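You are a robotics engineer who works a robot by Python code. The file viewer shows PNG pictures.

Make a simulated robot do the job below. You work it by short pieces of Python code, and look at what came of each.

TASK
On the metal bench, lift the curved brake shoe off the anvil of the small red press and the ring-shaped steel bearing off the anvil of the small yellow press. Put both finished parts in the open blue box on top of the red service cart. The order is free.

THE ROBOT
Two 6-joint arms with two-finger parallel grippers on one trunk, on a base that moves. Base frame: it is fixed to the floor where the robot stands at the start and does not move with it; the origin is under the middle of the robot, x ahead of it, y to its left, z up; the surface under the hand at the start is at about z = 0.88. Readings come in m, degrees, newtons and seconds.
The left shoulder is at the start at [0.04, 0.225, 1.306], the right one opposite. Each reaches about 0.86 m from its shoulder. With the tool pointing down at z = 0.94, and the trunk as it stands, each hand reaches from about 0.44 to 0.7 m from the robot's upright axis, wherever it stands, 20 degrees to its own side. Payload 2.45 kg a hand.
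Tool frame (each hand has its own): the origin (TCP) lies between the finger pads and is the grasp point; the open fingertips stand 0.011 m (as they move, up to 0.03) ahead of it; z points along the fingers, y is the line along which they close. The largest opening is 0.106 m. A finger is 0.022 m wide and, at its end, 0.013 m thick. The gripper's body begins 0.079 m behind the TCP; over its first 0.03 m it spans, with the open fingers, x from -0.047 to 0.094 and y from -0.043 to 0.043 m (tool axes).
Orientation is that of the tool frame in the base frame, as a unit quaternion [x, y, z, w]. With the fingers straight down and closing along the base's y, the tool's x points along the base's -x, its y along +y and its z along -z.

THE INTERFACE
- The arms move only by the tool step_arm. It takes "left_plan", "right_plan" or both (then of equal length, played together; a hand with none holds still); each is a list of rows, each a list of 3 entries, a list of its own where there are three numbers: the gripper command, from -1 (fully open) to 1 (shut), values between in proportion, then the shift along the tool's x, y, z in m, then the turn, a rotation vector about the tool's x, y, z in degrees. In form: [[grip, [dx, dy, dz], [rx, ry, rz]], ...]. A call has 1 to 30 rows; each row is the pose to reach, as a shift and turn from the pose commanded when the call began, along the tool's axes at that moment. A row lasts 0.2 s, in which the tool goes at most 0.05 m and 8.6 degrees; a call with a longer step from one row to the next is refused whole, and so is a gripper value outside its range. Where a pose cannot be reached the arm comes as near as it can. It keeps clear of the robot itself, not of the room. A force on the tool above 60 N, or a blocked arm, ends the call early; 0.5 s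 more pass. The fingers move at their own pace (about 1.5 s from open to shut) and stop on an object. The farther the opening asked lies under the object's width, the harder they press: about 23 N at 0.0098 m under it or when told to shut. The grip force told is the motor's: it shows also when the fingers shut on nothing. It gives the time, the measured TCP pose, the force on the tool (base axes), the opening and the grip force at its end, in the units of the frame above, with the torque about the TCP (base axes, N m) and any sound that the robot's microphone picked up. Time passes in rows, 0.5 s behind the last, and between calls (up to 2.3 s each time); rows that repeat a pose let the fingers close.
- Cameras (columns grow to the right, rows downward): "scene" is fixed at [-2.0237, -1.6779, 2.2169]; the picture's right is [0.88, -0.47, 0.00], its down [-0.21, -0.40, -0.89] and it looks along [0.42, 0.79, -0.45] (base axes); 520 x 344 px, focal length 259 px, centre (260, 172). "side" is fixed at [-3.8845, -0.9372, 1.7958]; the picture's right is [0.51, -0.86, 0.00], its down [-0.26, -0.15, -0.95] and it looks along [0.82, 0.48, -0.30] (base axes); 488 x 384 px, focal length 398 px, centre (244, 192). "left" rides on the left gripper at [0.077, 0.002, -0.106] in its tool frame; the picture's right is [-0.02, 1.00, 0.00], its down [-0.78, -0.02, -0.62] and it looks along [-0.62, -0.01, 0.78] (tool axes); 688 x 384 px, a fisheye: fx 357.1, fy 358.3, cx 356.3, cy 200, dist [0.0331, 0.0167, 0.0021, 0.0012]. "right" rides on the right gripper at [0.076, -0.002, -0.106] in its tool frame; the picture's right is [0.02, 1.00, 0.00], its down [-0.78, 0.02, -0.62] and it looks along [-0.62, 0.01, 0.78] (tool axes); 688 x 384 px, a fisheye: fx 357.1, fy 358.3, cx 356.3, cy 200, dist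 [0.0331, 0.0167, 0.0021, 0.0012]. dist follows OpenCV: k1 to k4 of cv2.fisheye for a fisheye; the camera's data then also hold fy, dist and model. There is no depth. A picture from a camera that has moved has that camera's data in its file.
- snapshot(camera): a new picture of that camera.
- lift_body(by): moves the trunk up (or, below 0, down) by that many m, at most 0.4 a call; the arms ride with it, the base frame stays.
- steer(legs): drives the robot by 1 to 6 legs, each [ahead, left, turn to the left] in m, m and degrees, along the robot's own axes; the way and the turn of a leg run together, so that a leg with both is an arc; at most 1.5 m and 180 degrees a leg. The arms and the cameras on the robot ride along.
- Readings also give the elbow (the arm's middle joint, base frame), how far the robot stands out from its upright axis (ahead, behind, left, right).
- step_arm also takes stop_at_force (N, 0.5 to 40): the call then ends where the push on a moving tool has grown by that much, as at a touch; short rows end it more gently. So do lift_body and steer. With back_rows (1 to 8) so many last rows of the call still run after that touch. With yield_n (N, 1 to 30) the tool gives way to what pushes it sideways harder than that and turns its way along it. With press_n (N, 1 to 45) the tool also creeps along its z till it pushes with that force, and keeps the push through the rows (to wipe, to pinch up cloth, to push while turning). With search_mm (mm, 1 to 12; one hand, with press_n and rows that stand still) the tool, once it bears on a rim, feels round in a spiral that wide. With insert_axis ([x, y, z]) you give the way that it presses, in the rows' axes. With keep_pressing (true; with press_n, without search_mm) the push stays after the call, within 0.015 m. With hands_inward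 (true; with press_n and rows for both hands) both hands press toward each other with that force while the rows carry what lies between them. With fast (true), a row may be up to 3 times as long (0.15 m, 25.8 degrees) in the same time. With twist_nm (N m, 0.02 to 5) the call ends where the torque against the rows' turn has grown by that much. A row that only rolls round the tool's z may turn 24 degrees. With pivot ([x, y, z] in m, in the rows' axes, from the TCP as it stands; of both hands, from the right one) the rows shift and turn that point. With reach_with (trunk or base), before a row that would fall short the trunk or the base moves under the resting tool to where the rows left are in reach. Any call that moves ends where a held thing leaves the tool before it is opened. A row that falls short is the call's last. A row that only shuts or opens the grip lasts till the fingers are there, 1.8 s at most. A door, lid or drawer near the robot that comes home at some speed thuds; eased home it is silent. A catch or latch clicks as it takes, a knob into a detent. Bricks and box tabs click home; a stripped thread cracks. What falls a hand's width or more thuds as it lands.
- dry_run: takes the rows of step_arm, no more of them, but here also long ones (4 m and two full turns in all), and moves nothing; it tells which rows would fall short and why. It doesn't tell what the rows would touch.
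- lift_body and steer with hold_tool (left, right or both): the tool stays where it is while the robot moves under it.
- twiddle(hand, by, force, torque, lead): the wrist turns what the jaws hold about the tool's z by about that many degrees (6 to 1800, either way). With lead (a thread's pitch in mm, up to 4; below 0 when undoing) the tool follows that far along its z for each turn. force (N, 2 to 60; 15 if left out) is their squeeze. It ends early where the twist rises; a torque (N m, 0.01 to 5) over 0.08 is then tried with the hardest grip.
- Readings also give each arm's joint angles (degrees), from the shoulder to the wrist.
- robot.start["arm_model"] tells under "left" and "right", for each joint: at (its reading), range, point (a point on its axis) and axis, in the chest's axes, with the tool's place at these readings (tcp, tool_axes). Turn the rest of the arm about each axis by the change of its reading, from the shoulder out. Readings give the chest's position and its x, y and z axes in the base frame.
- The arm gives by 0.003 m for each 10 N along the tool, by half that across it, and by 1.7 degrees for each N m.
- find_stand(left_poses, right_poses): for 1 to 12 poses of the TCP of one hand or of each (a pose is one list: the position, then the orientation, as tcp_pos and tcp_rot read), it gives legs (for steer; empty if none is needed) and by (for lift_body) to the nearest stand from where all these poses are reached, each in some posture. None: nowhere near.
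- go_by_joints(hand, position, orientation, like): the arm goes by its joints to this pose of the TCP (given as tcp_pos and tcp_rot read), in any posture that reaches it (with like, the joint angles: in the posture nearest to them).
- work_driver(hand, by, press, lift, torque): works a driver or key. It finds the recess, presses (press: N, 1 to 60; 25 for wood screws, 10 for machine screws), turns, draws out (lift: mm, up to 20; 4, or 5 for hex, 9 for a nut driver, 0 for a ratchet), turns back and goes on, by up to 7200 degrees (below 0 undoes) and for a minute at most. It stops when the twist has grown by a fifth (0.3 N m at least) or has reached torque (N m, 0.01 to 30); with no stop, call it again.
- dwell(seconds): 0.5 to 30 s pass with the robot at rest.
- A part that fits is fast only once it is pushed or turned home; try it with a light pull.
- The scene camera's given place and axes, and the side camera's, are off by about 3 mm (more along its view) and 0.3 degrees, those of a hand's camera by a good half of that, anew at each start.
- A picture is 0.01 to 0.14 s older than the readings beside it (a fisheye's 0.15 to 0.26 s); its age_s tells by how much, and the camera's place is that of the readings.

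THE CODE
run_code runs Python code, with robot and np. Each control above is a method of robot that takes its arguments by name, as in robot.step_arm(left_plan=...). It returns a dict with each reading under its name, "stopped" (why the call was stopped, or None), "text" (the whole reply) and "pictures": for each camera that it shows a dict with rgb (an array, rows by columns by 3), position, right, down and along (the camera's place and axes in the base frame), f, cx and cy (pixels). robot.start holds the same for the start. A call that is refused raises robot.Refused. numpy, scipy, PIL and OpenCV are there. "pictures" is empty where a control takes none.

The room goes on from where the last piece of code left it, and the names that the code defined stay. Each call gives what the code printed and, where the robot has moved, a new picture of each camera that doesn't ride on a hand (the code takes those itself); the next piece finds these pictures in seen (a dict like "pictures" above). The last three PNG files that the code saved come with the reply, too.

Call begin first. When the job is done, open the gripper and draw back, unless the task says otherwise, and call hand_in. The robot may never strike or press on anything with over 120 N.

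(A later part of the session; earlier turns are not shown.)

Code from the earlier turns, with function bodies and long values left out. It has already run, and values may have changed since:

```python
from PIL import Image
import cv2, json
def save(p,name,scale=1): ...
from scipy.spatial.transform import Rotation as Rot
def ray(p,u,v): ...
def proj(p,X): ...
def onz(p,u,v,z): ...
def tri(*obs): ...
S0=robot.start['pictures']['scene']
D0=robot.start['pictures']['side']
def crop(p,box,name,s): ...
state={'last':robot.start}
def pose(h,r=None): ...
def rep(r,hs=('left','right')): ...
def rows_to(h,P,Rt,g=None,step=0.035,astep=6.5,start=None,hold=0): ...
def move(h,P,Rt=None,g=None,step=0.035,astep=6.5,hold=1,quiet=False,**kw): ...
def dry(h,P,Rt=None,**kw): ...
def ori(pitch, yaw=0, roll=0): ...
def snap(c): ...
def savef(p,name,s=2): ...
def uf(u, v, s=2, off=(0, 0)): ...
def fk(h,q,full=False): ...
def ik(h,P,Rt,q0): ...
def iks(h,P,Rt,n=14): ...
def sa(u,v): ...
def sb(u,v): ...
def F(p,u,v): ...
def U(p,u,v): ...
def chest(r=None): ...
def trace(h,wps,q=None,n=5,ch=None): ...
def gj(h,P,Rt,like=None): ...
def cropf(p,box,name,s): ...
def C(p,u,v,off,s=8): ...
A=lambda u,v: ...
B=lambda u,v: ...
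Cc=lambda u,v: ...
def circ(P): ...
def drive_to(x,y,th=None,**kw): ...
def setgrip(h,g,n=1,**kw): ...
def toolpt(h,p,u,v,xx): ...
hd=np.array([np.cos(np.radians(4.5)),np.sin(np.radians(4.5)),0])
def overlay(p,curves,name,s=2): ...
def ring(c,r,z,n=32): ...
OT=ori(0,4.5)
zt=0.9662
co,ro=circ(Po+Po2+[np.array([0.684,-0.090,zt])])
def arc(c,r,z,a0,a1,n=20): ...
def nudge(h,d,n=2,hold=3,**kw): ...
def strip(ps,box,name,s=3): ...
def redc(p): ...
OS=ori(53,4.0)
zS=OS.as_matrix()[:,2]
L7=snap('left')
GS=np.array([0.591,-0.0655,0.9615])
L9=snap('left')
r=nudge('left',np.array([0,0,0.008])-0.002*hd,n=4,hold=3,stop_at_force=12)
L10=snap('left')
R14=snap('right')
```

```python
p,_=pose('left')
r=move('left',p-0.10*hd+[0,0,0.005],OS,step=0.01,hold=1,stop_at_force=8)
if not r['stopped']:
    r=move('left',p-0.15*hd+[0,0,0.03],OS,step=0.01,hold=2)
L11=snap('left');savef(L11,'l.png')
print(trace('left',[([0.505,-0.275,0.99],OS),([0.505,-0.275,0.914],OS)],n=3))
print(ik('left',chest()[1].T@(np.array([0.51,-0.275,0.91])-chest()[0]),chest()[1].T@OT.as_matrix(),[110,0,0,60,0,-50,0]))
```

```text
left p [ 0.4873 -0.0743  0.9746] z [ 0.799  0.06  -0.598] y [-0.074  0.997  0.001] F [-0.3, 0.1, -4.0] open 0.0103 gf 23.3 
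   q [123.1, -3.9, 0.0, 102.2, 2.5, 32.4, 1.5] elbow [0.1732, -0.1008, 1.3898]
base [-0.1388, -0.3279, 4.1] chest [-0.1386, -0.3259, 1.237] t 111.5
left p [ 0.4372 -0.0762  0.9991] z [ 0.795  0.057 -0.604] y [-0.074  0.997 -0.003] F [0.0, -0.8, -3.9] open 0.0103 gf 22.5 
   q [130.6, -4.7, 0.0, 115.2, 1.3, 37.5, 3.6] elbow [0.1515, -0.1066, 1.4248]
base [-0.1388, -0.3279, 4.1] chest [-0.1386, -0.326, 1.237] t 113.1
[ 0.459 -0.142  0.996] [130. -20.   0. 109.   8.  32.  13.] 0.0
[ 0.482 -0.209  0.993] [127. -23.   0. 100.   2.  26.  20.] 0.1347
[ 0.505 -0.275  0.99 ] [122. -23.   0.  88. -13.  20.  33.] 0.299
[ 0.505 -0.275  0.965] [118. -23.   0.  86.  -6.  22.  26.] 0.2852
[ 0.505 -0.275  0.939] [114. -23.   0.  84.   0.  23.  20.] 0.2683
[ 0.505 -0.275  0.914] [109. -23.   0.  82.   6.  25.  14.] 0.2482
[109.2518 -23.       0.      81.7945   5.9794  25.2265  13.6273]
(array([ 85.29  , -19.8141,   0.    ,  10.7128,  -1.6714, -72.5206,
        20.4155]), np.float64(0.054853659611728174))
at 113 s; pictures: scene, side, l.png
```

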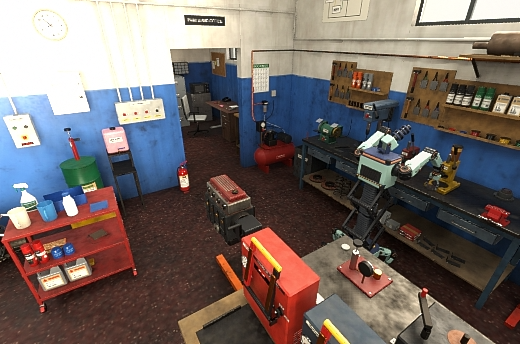

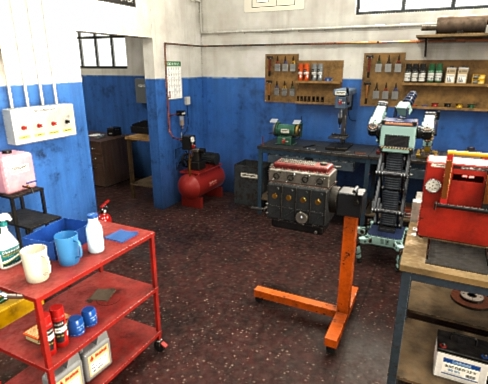

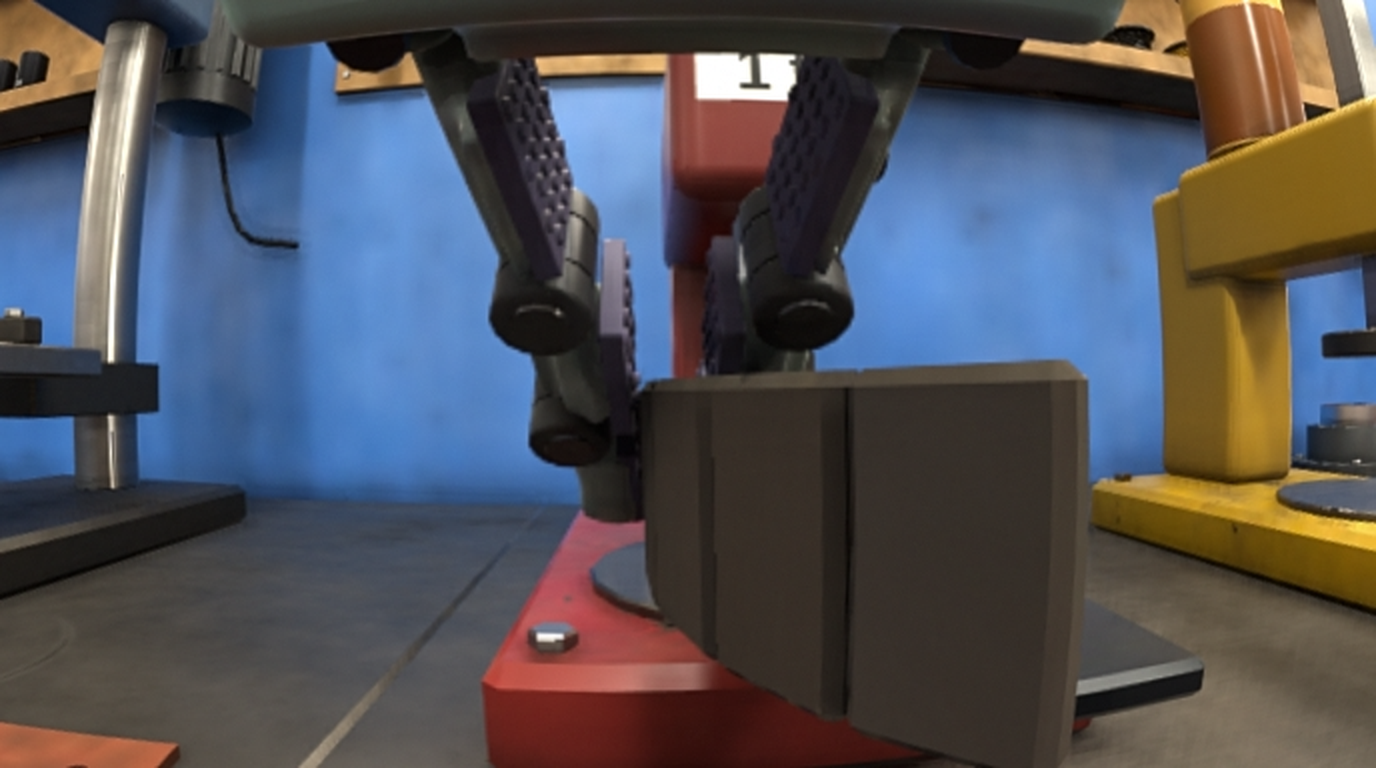

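```python
p,_=pose('right')
move('right',[0.455,p[1],0.965],OT,step=0.008)
print(redc(snap('right')))
drive_to(-0.125,-0.545)
R15=snap('right');print(redc(R15));savef(R15,'r.png')
L12=snap('left');savef(L12,'l.png')
```

```text
right p [ 0.4559 -0.5106  0.9648] z [-0.002 -0.    -1.   ] y [-0.08   0.997  0.   ] F [-0.8, -0.5, -3.5] open 0.0739 gf 22.4 
   q [121.8, 0.4, 0.0, 76.3, -0.3, -45.5, -0.4] elbow [0.2092, -0.5288, 1.3813]
base [-0.1388, -0.3279, 4.1] chest [-0.1391, -0.3258, 1.237] t 114.6
(array([243., 417., 139., 282.]), 7666)
legs [[-0.002, -0.218, 0.0]]
left p [ 0.4528 -0.2975  0.9972] z [ 0.796  0.052 -0.604] y [-0.066  0.998 -0.002] F [0.3, -0.7, -4.3] open 0.0103 gf 22.8 
   q [130.6, -4.4, 0.0, 115.1, 0.8, 37.4, 3.5] elbow [0.1646, -0.3233, 1.4244]
right p [ 0.4718 -0.7303  0.964 ] z [-0.004  0.002 -1.   ] y [-0.082  0.997  0.002] F [0.5, -1.2, -3.5] open 0.0739 gf 22.5 
   q [121.8, 0.4, 0.0, 76.3, -0.2, -45.5, -0.5] elbow [0.2219, -0.7462, 1.3828]
base [-0.1255, -0.5449, 4.2] chest [-0.1219, -0.5473, 1.2372] t 118.9
stands out [0.627, 0.333, 0.389, 0.388]
(array([243., 417., 139., 282.]), 7640)
at 119 s; pictures: scene, side, r.png, l.png
```

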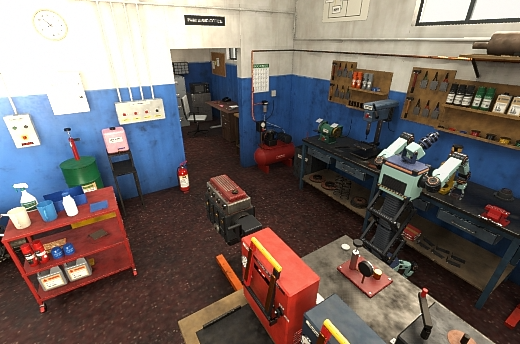

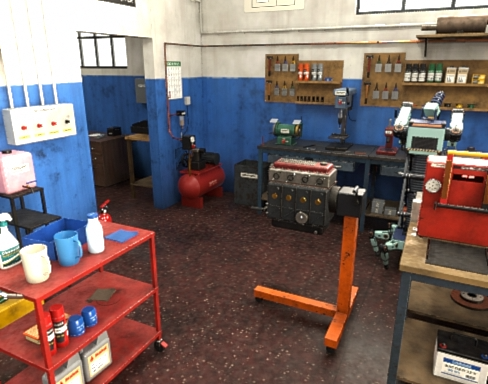

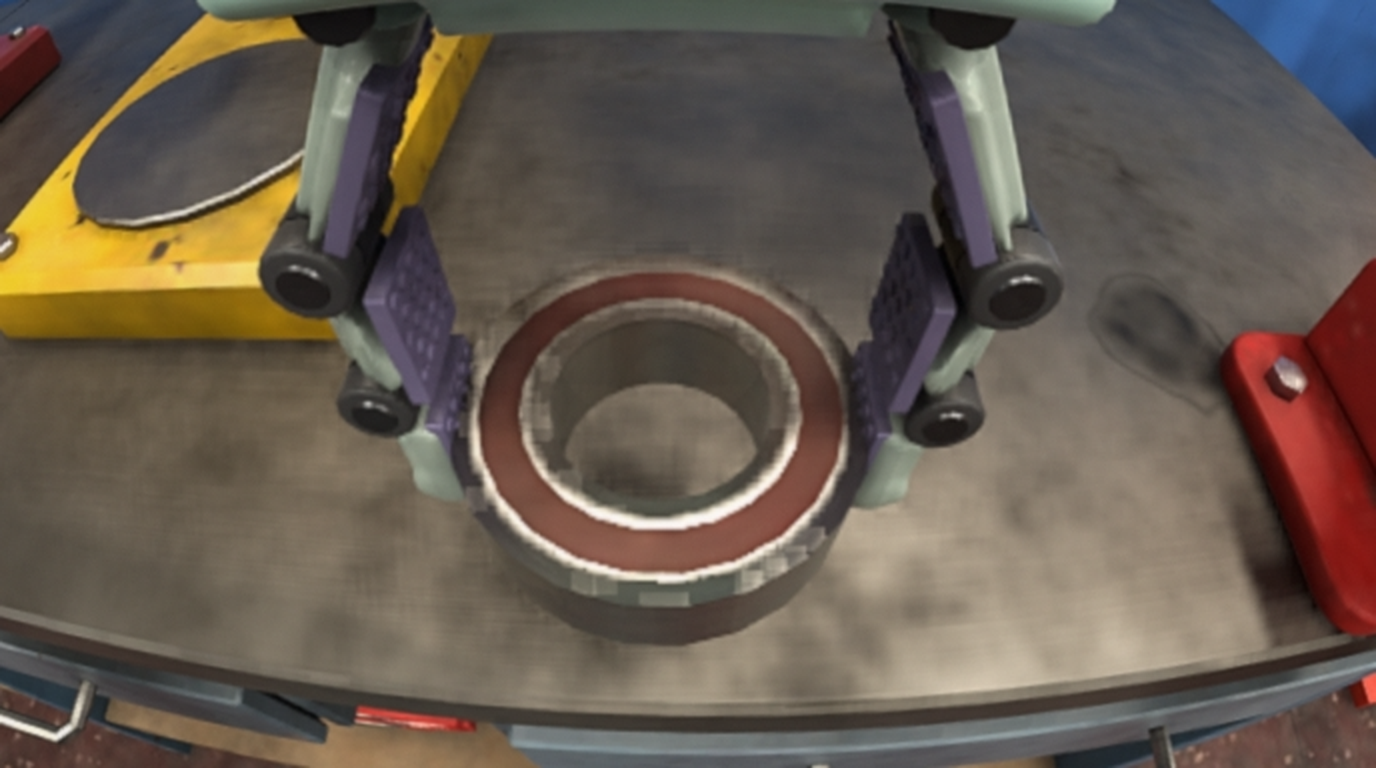

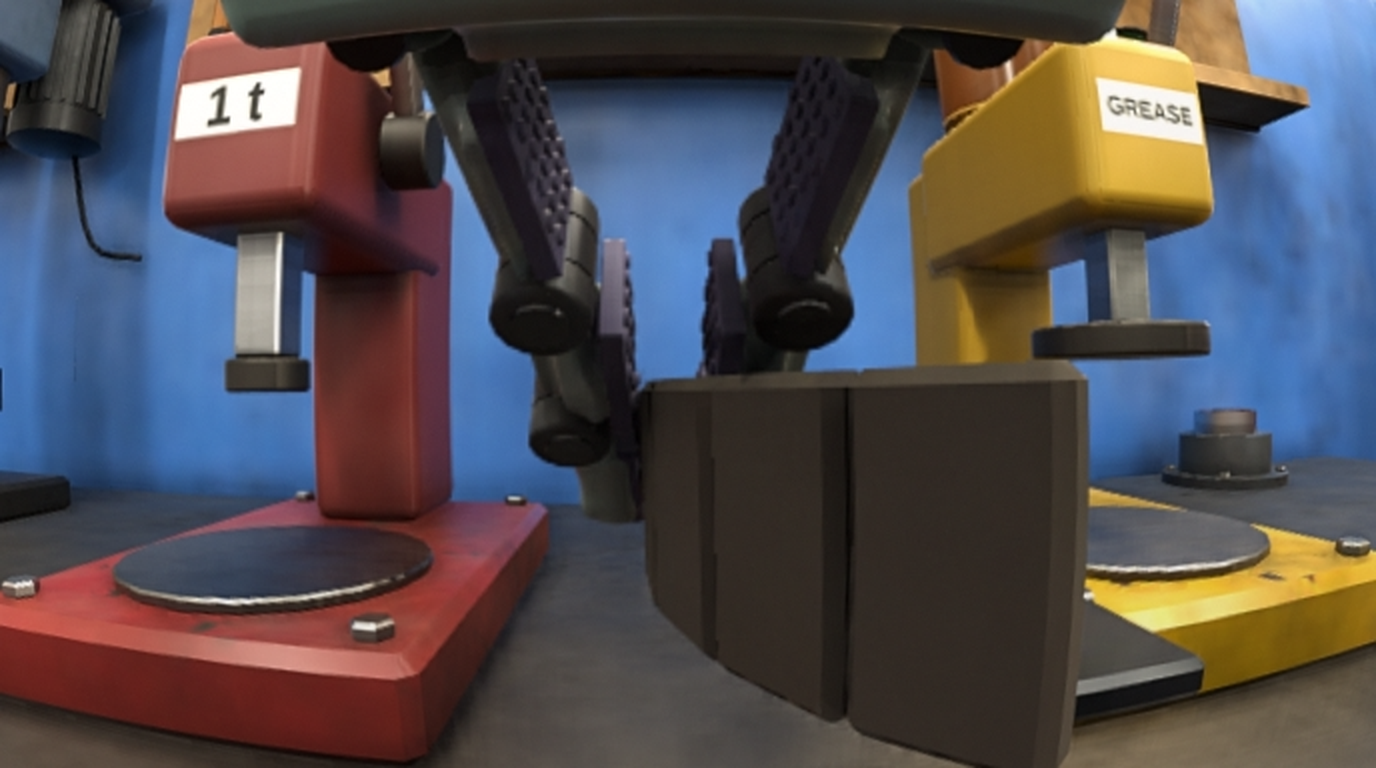

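```python
PS=np.array([0.500,-0.300,0.925])
dry('left',PS-[0,0,0.015],OS)
r=move('left',PS,OS,step=0.01,hold=1,stop_at_force=6)
if not r['stopped']:
    r=move('left',PS-[0,0,0.016],OS,step=0.0012,hold=1,stop_at_force=5)
    r=robot.dwell(seconds=0.6);state['last']=r;rep(r,('left',));print(r['left_moment'])
savef(snap('left'),'l.png')
```

```text
every row is in reach
left p [ 0.499  -0.2996  0.9261] z [ 0.795  0.055 -0.604] y [-0.071  0.998 -0.002] F [-0.5, 0.4, -4.8] open 0.0103 gf 22.7 
   q [115.6, -4.3, 0.0, 98.5, 2.4, 35.8, 1.6] elbow [0.2071, -0.3173, 1.3518]
base [-0.1255, -0.5453, 4.2] chest [-0.1225, -0.5464, 1.237] t 123.2
STOPPED stopped in row 14 (left hand): the force on the tool changed by as much as was asked; the commanded pose now lies on the row's line, as far along as the tool got
left p [ 0.4994 -0.2969  0.9159] z [ 0.796  0.053 -0.604] y [-0.068  0.998 -0.003] F [0.5, 0.0, -1.7] open 0.0103 gf 23.1 
   q [114.0, -4.1, 0.0, 97.6, 2.4, 36.6, 1.5] elbow [0.2058, -0.3147, 1.3425]
base [-0.1255, -0.5453, 4.2] chest [-0.1226, -0.5464, 1.237] t 126.4
left p [ 0.4992 -0.2968  0.9159] z [ 0.796  0.053 -0.604] y [-0.068  0.998 -0.003] F [-0.3, -1.1, -2.0] open 0.0103 gf 23.2 
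   q [114.0, -4.1, 0.0, 97.5, 2.4, 36.5, 1.5] elbow [0.2058, -0.3147, 1.3425]
base [-0.1255, -0.5453, 4.2] chest [-0.1228, -0.5465, 1.237] t 127.0
[0.08, 0.05, -0.02]
at 127 s; pictures: scene, side, l.png
```

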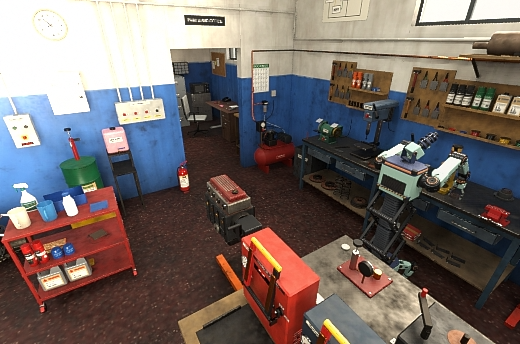

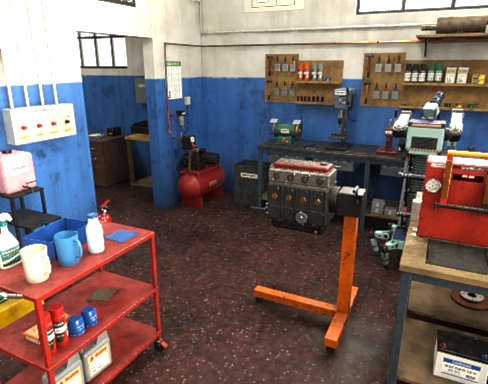

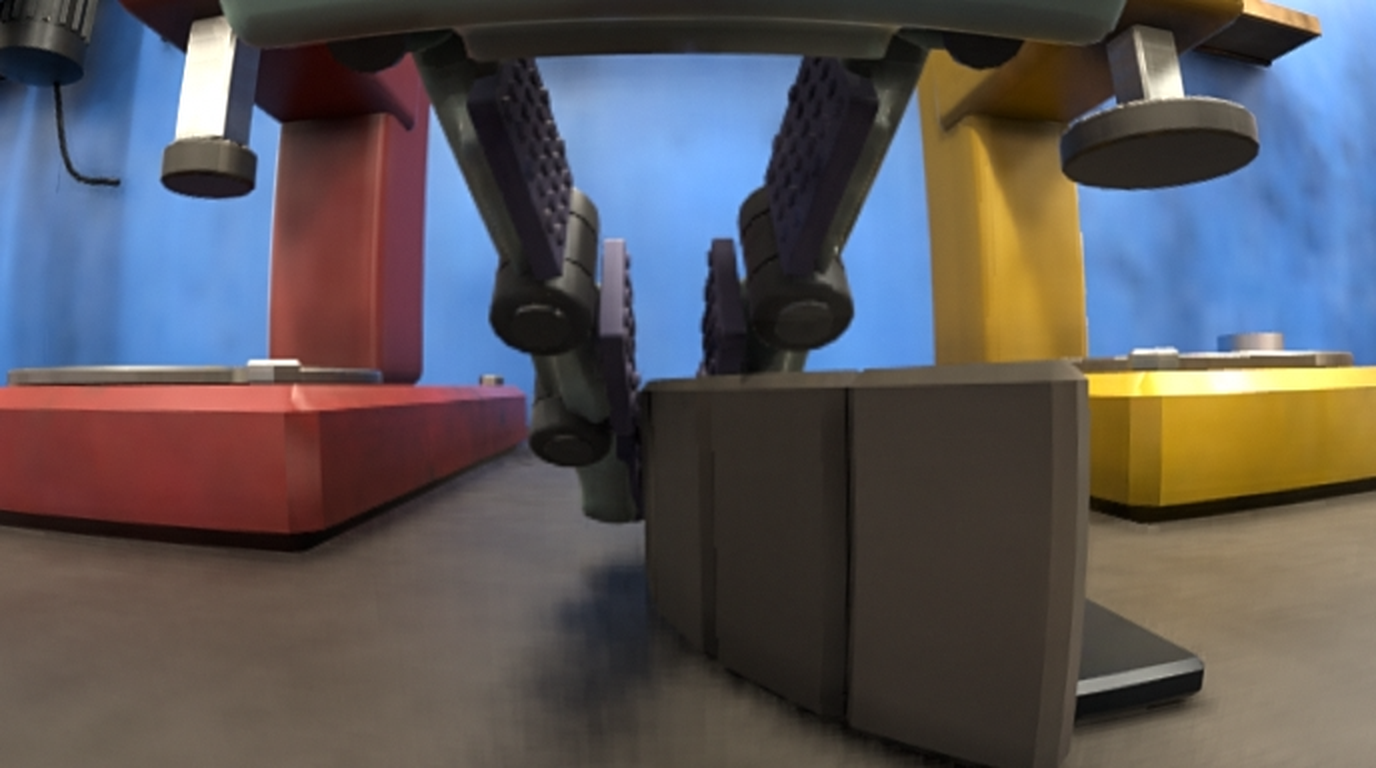

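```python
p,_=pose('left');SP=p.copy()
nudge('left',[0,0,-0.0007],n=1,hold=1)
setgrip('left',0.40,2)
move('left',p-0.03*zS+[0,0,0.03],OS,step=0.01,quiet=False)
move('left',p+[-0.05,0,0.11],OS,step=0.02)
c,Rc=chest()
tgt=np.array([0.475,-0.30,1.01])
q,e=ik('left',Rc.T@(tgt-c),Rc.T@OT.as_matrix(),[125,0,0,70,0,-50,0]);print(q,e)
gj('left',tgt,OT,like=q)
L13=snap('left');savef(L13,'l.png')
print(redc(snap('right')))
```

```text
None [0.4994, -0.2967, 0.9159] F [0.8, 0.9, 0.6] M [0.14, 0.11, 0.01] open 0.0103 gf 23.1 t 127.5
left p [ 0.4997 -0.2969  0.9157] z [ 0.797  0.049 -0.602] y [-0.063  0.998 -0.003] F [0.5, -0.1, 0.6] open 0.0319 gf 0.1 
   q [113.9, -4.2, 0.0, 97.3, 2.5, 36.3, 1.4] elbow [0.2069, -0.317, 1.3399]
base [-0.1255, -0.5453, 4.2] chest [-0.1238, -0.5477, 1.2362] t 128.9
left p [ 0.4744 -0.3006  0.9633] z [ 0.795  0.063 -0.603] y [-0.076  0.997  0.005] F [0.3, 0.0, -0.5] open 0.0319 gf 0.0 
   q [123.1, -5.7, 0.0, 107.6, 3.4, 37.5, 2.4] elbow [0.1886, -0.3285, 1.3897]
base [-0.1255, -0.5453, 4.2] chest [-0.1229, -0.5458, 1.2363] t 130.7
left p [ 0.4509 -0.2957  1.0248] z [ 0.802  0.06  -0.594] y [-0.074  0.997  0.001] F [1.3, -0.5, 0.7] open 0.0319 gf 0.1 
   q [134.9, -5.2, 0.0, 117.0, 1.3, 35.6, 4.0] elbow [0.1516, -0.3287, 1.4453]
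base [-0.1255, -0.5453, 4.2] chest [-0.1226, -0.5458, 1.2363] t 132.2
[120.584   -2.9271   0.      63.9268   1.7892 -56.5878   1.7043] 4.756221789545024e-09
left p [ 0.4739 -0.2997  1.0098] z [ 0.002  0.002 -1.   ] y [-0.082  0.997  0.002] F [-1.0, 0.1, 0.6] open 0.0319 gf 0.1 
   q [120.5, -2.8, 0.0, 63.7, 1.7, -56.6, 1.9] elbow [0.1934, -0.3114, 1.3762]
base [-0.1255, -0.5453, 4.2] chest [-0.1231, -0.546, 1.2363] t 135.1
(array([243., 417., 139., 282.]), 7811)
at 135 s; pictures: scene, side, l.png
```

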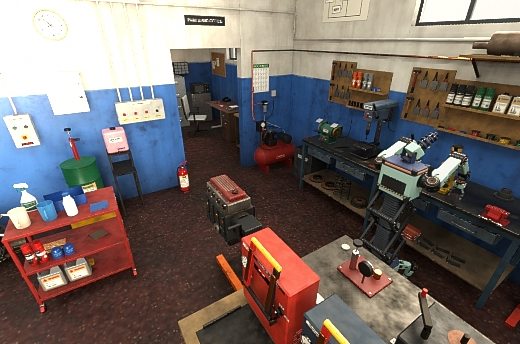

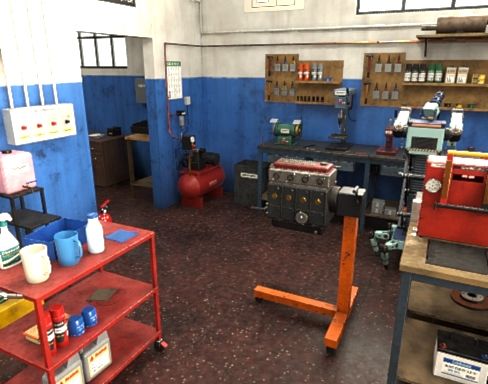

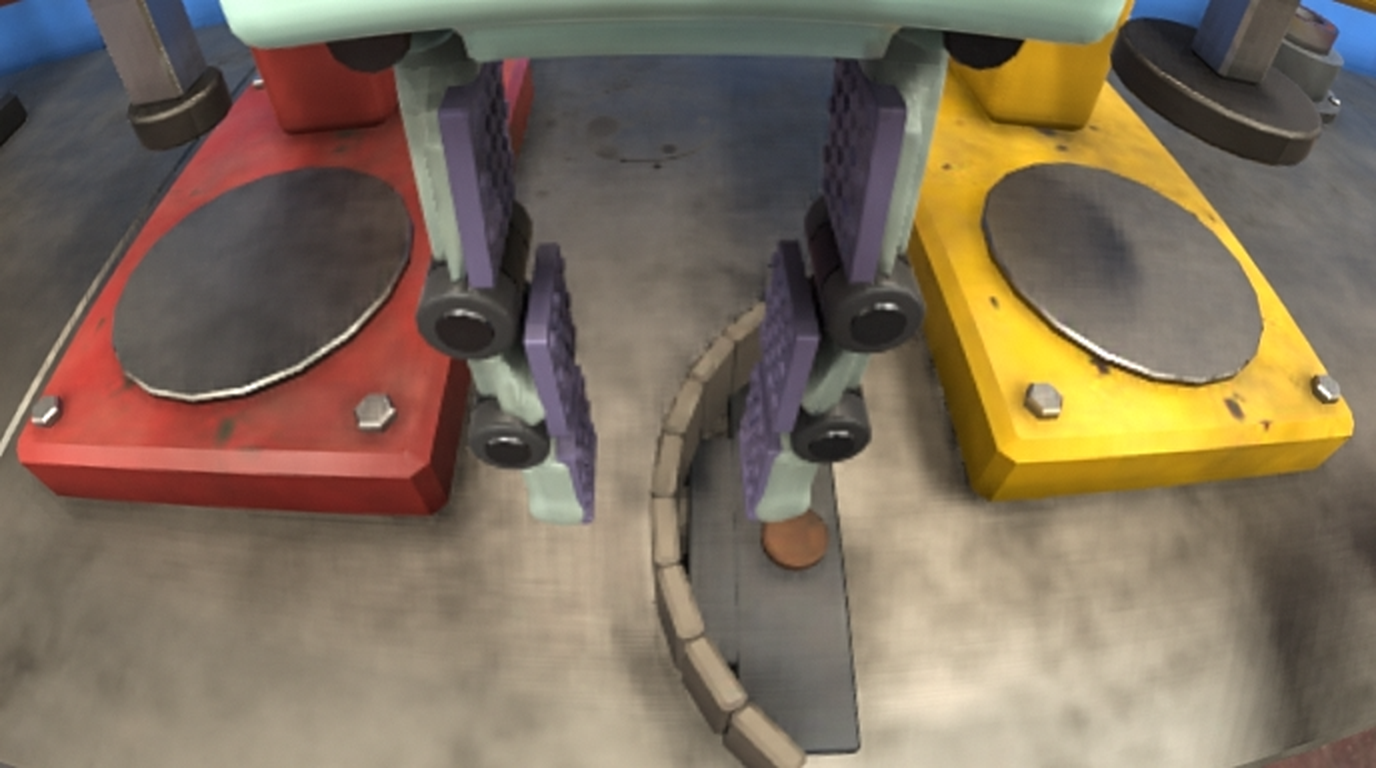

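```python
J=[onz(*F(L13,*a),0.919) for a in [(735,712),(690,640),(668,565),(664,495),(672,433),(692,380),(722,338)]]
print(np.array(J));print('rivet',onz(*F(L13,794,537),0.891),'web corners',onz(*F(L13,858,748),0.886))
ap=J[3];yaw=np.degrees(np.arctan2(J[5][1]-J[1][1],J[5][0]-J[1][0]));print(ap,yaw)
OT2=ori(0,yaw)
dry('left',[ap[0],ap[1]-0.0005,0.912],OT2)
move('left',[ap[0],ap[1]-0.0005,0.95],OT2,step=0.015)
savef(snap('left'),'a.png')
r=move('left',[ap[0],ap[1]-0.0005,0.92],OT2,step=0.006,stop_at_force=5)
if not r['stopped']:
    r=move('left',[ap[0],ap[1]-0.0005,0.906],OT2,step=0.0012,stop_at_force=4)
savef(snap('left'),'l.png')
```

```text
[[ 0.4383 -0.321   0.919 ]
 [ 0.4585 -0.308   0.919 ]
 [ 0.4812 -0.3005  0.919 ]
 [ 0.5047 -0.298   0.919 ]
 [ 0.5279 -0.2992  0.919 ]
 [ 0.5502 -0.3051  0.919 ]
 [ 0.5702 -0.3154  0.919 ]]
rivet [ 0.5053 -0.3432  0.891 ] web corners [ 0.4335 -0.3631  0.886 ]
[ 0.5047 -0.298   0.919 ] 1.8283384777856382
every row is in reach
left p [ 0.5042 -0.297   0.9495] z [-0.002 -0.002 -1.   ] y [-0.028  1.    -0.002] F [-0.1, -0.1, -0.6] open 0.0319 gf 0.2 
   q [106.7, -2.5, 0.0, 47.3, 1.1, -59.6, -0.8] elbow [0.2175, -0.3117, 1.3023]
base [-0.1255, -0.5453, 4.2] chest [-0.1234, -0.5474, 1.2369] t 136.9
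left p [ 0.5068 -0.2995  0.9203] z [-0.004 -0.002 -1.   ] y [-0.028  1.    -0.002] F [0.1, -0.7, -0.2] open 0.0319 gf 0.1 
   q [102.7, -2.7, 0.0, 44.5, 0.9, -58.3, -0.5] elbow [0.2234, -0.3109, 1.2785]
base [-0.1255, -0.5453, 4.2] chest [-0.1228, -0.5465, 1.237] t 138.6
STOPPED stopped in row 11 (left hand): the force on the tool changed by as much as was asked; the commanded pose now lies on the row's line, as far along as the tool got
left p [ 0.5054 -0.2999  0.9149] z [ 0.  0. -1.] y [-0.038  0.999  0.   ] F [-0.5, 0.1, 1.2] open 0.0319 gf 0.0 
   q [102.3, -2.8, 0.0, 45.0, 0.5, -57.3, 0.3] elbow [0.2233, -0.3072, 1.2794]
base [-0.1255, -0.5453, 4.2] chest [-0.1231, -0.5466, 1.237] t 141.2
at 141 s; pictures: scene, side, a.png, l.png
```

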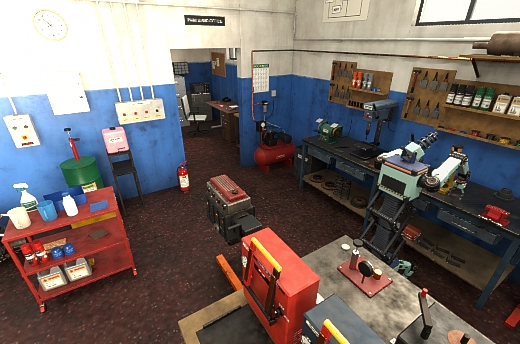

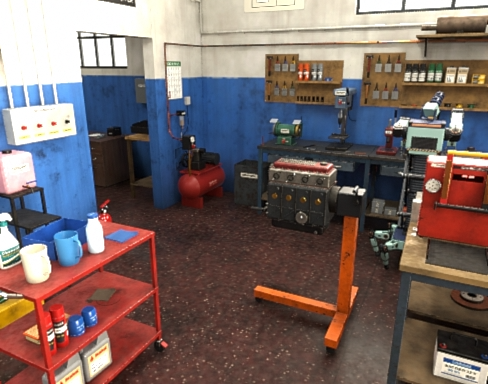

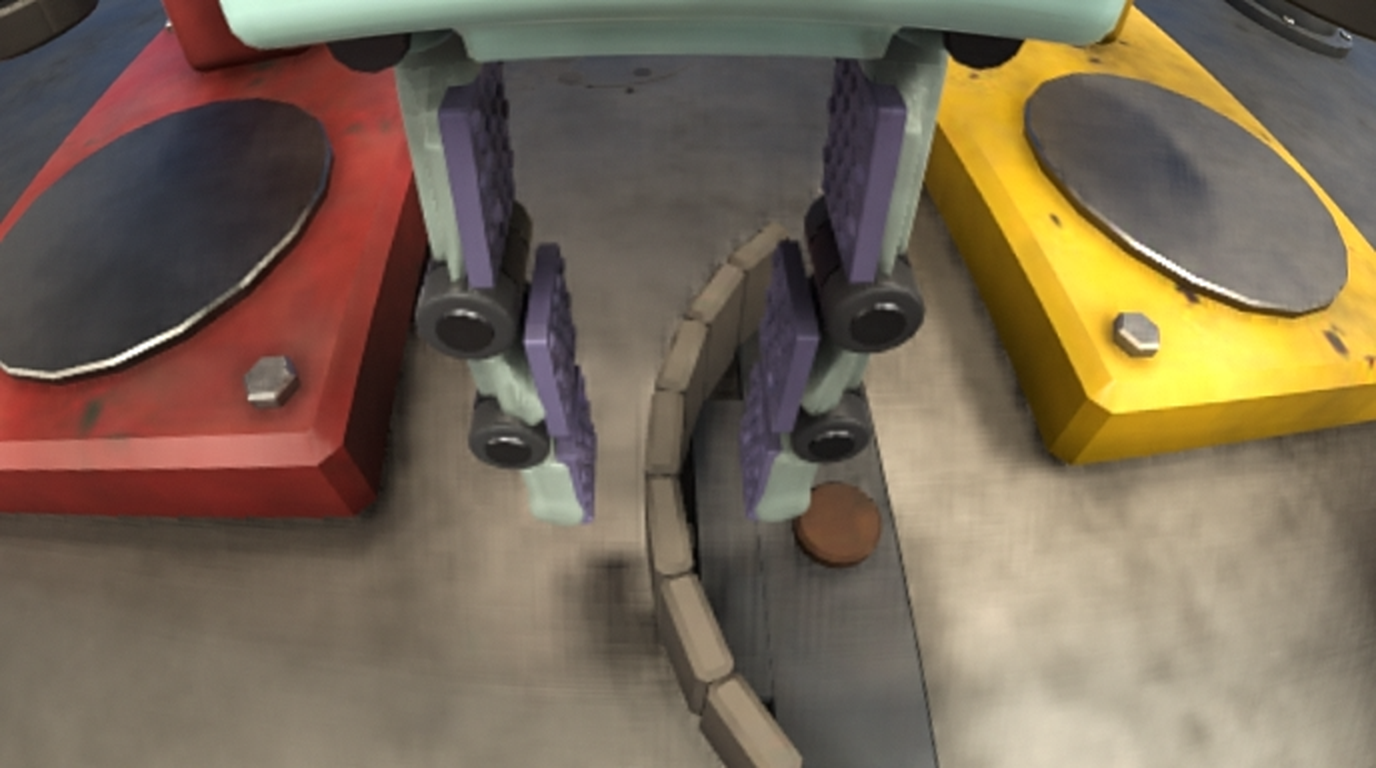

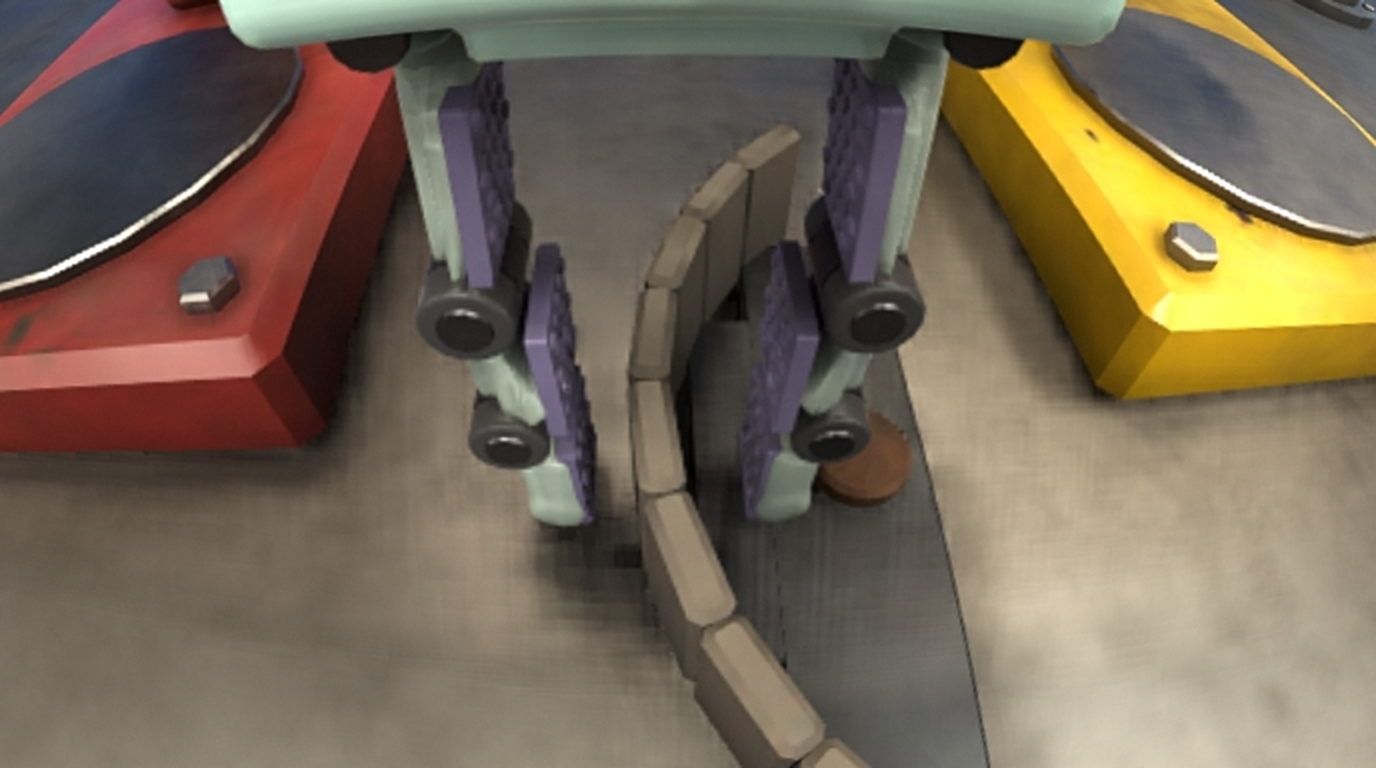

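```python
nudge('left',[0,0.002,0.0018],n=2,hold=1)
setgrip('left',1,4)
Pa=snap('left')
nudge('left',[0,0,0.008],n=4)
Pb=snap('left')
for d,n in ((0.012,2),(-0.012,1),(0.02,2)):
    r=nudge('left',[0,0,d],n=n,hold=2)
    if r['stopped']: break
Pc=snap('left')
r=robot.dwell(seconds=2);state['last']=r;rep(r)
Pd=snap('left')
strip([Pa,Pb,Pc,Pd],(180,40,540,384),'a.png',2)
```

```text
None [0.5047, -0.2988, 0.9151] F [1.1, 0.0, 0.2] M [-0.02, 0.02, -0.01] open 0.0319 gf 0.2 t 142.6
left p [ 0.5052 -0.2987  0.9148] z [-0.     0.002 -1.   ] y [-0.038  0.999  0.002] F [0.1, 0.9, 0.5] open 0.009 gf 22.9 
   q [102.4, -2.6, 0.0, 44.9, 0.4, -57.5, 0.2] elbow [0.2248, -0.3102, 1.2751]
base [-0.1255, -0.5453, 4.2] chest [-0.1228, -0.5465, 1.237] t 144.6
None [0.5051, -0.2987, 0.9258] F [-0.3, 0.1, -4.0] M [0.1, -0.01, 0.0] open 0.009 gf 22.5 t 146.1
None [0.5059, -0.2979, 0.9367] F [-0.5, -0.3, -4.0] M [0.07, 0.03, -0.01] open 0.009 gf 23.3 t 147.3
None [0.5056, -0.2979, 0.9232] F [-0.4, -0.1, -4.4] M [0.09, 0.0, 0.02] open 0.009 gf 23.0 t 148.0
None [0.5045, -0.2983, 0.9451] F [-0.5, 0.6, -4.8] M [0.08, 0.01, -0.03] open 0.009 gf 22.3 t 149.0
left p [ 0.5048 -0.2983  0.9449] z [ 0.002  0.006 -1.   ] y [-0.04   0.999  0.006] F [0.0, -0.2, -4.3] open 0.009 gf 23.1 
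   q [106.2, -2.8, 0.0, 47.1, 0.4, -59.0, 0.3] elbow [0.2182, -0.3118, 1.2996]
right p [ 0.4694 -0.7291  0.966 ] z [ 0.002  0.    -1.   ] y [-0.082  0.997 -0.   ] F [-1.0, 0.4, -2.9] open 0.0739 gf 22.9 
   q [121.9, 0.4, 0.0, 76.4, -0.3, -45.5, -0.5] elbow [0.2233, -0.7459, 1.3821]
base [-0.1255, -0.5453, 4.2] chest [-0.1223, -0.5452, 1.2366] t 151.0
at 151 s; pictures: scene, side, a.png
```

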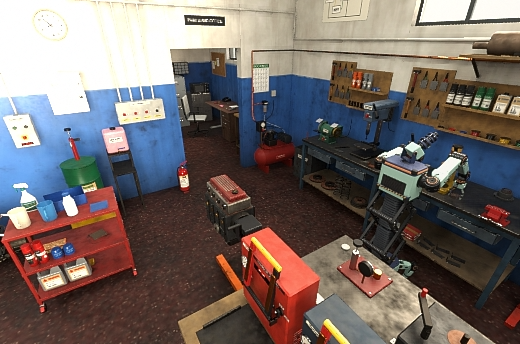

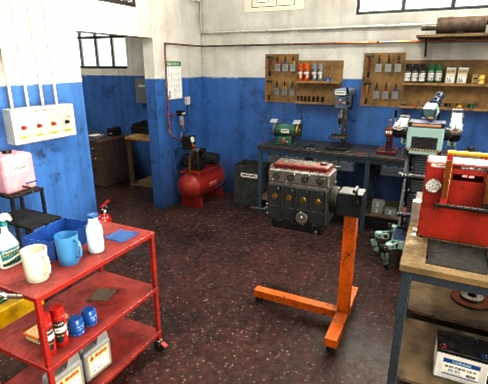

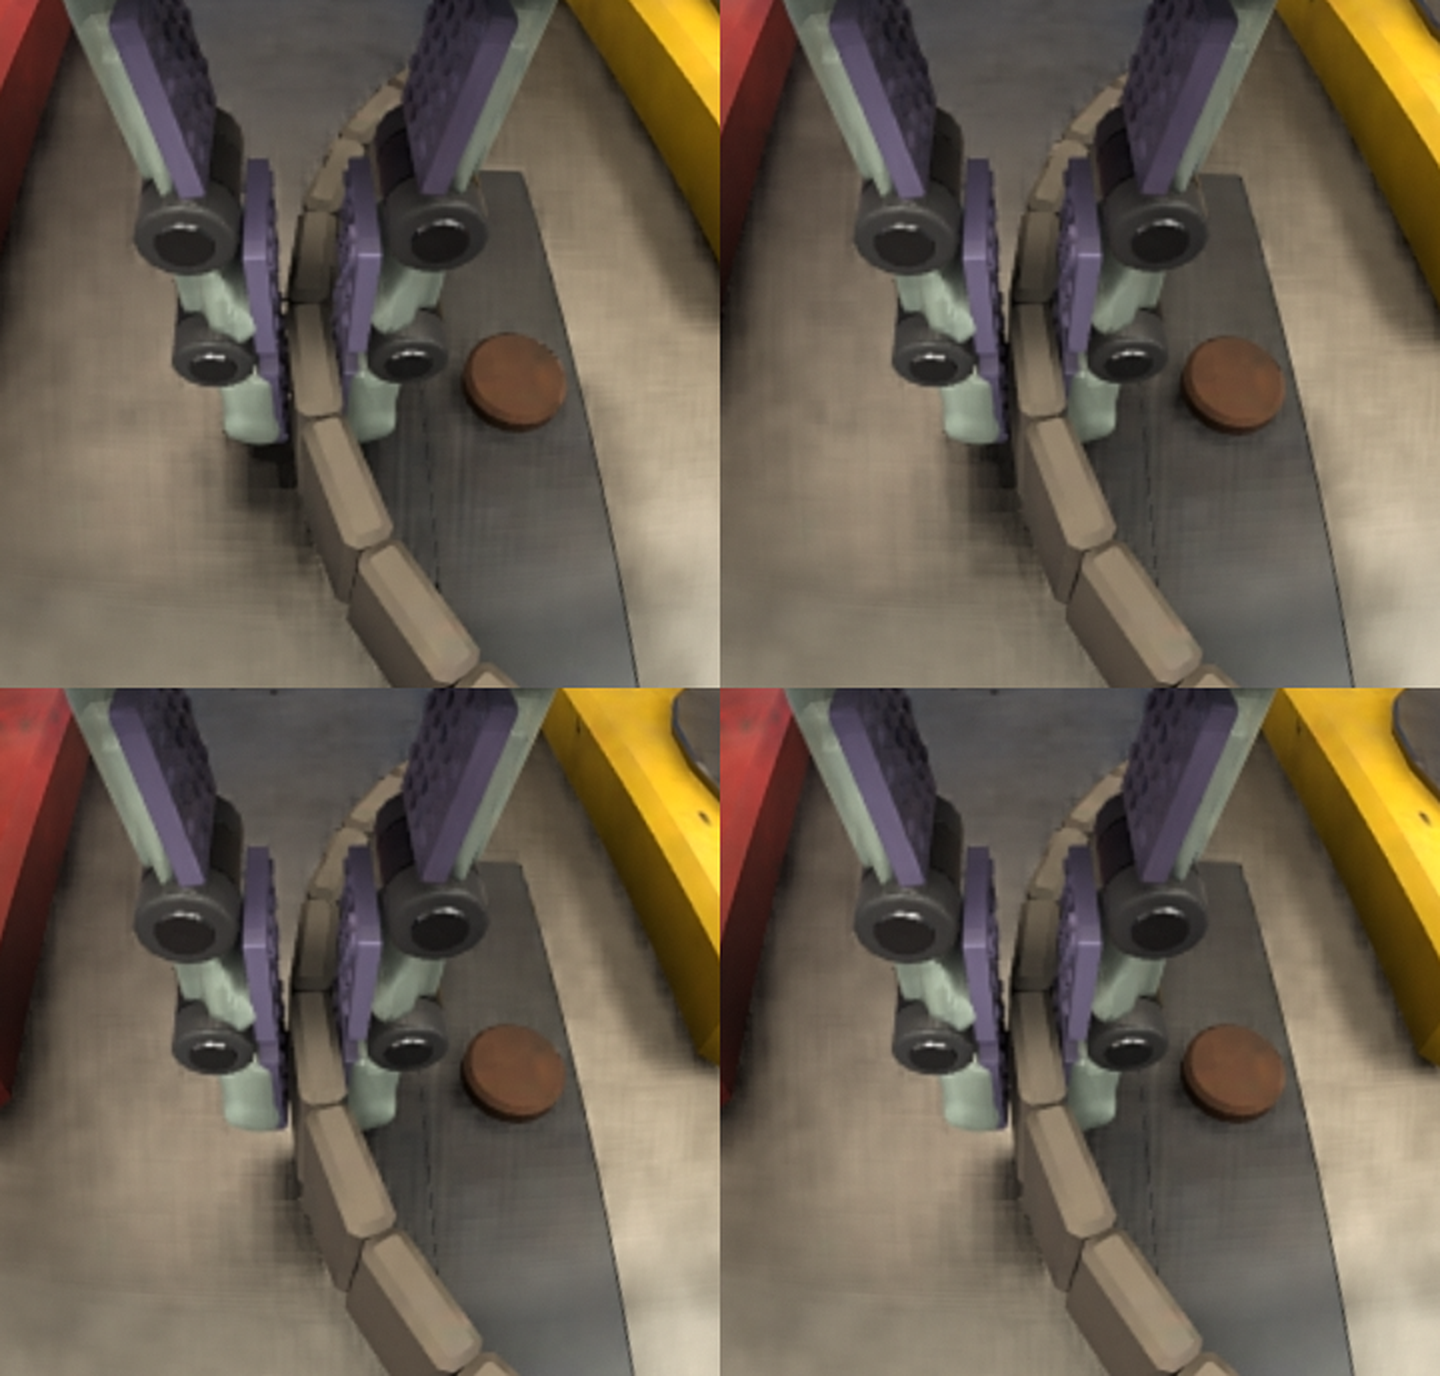

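```python
def bpt(a,l,z):
    bx,by,bh=state['last']['robot x, y, heading']
    v=Rot.from_euler('z',bh,degrees=True).apply([a,l,0]);return np.array([bx+v[0],by+v[1],z])
p,_=pose('left');move('left',[p[0],p[1],0.99],OT2,step=0.008,quiet=True)
move('left',bpt(0.48,0.225,1.0),OT,step=0.012)
move('right',bpt(0.48,-0.225,1.0),OT,step=0.012)
print(redc(snap('right')))
LC=snap('left')
print('engine pts')
print(tri((S0,668/3,524/3),(D0,840/3,474/3)),tri((S0,630/3,540/3),(D0,822/3,490/3)))
print(tri((S0,620/3,600/3),(D0,802/3,590/3)))
print('drum',onz(S0,235/3,495/3,0.88))
# top view of the floor from the scene camera
def topview(p,z,name,x0=-3.4,x1=0.6,y0=-1.0,y1=2.6,res=0.004):
    xs=np.arange(x0,x1,res);ys=np.arange(y1,y0,-res);X,Y=np.meshgrid(xs,ys)
    uv=proj(p,np.c_[X.ravel(),Y.ravel(),np.full(X.size,z)]).astype(np.float32)
    im=cv2.remap(np.asarray(p['rgb']).astype(np.uint8),uv[:,0].reshape(X.shape),uv[:,1].reshape(X.shape),cv2.INTER_CUBIC)
    im=np.clip(255*(im/255.)**0.7,0,255).astype(np.uint8)
    for gx in np.arange(np.ceil(x0*2)/2,x1,0.5):
        u=int((gx-x0)/res);cv2.line(im,(u,0),(u,im.shape[0]),(0,255,0),1);cv2.putText(im,'%.1f'%gx,(u+2,15),0,0.5,(255,255,0),1)
    for gy in np.arange(np.ceil(y0*2)/2,y1,0.5):
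        v=int((y1-gy)/res);cv2.line(im,(0,v),(im.shape[1],v),(0,255,0),1);cv2.putText(im,'%.1f'%gy,(2,v-2),0,0.5,(255,255,0),1)
    Image.fromarray(im).save(name)
topview(S0,0,'a.png');topview(D0,0,'b.png')
savef(LC,'l.png')
```

```text
left p [ 0.3386 -0.2863  1.0019] z [ 0.  0. -1.] y [-0.074  0.997  0.   ] F [0.0, 0.1, -3.8] open 0.009 gf 23.0 
   q [138.8, 0.0, 0.0, 104.3, 0.1, -34.6, -0.2] elbow [0.1346, -0.3014, 1.4611]
base [-0.1255, -0.5453, 4.2] chest [-0.1221, -0.5452, 1.2366] t 156.2
right p [ 0.3683 -0.7345  1.001 ] z [ 0.002  0.    -1.   ] y [-0.082  0.997 -0.   ] F [0.0, 0.0, -3.9] open 0.0739 gf 22.6 
   q [139.2, 0.0, 0.0, 105.3, 0.0, -33.7, -0.3] elbow [0.1674, -0.7492, 1.4635]
base [-0.1255, -0.5453, 4.2] chest [-0.123, -0.5453, 1.2366] t 158.4
(array([226., 417., 139., 327.]), 8373)
engine pts
(array([-1.379 ,  0.2419,  1.1715]), [0.0012, 0.0012]) (array([-1.4993,  0.2285,  1.1578]), [0.0005, 0.0005])
(array([-1.537 ,  0.2618,  0.9343]), [0.0115, 0.0115])
drum [-2.6426  1.8247  0.88  ]
at 158 s; pictures: scene, side, a.png, b.png, l.png
```

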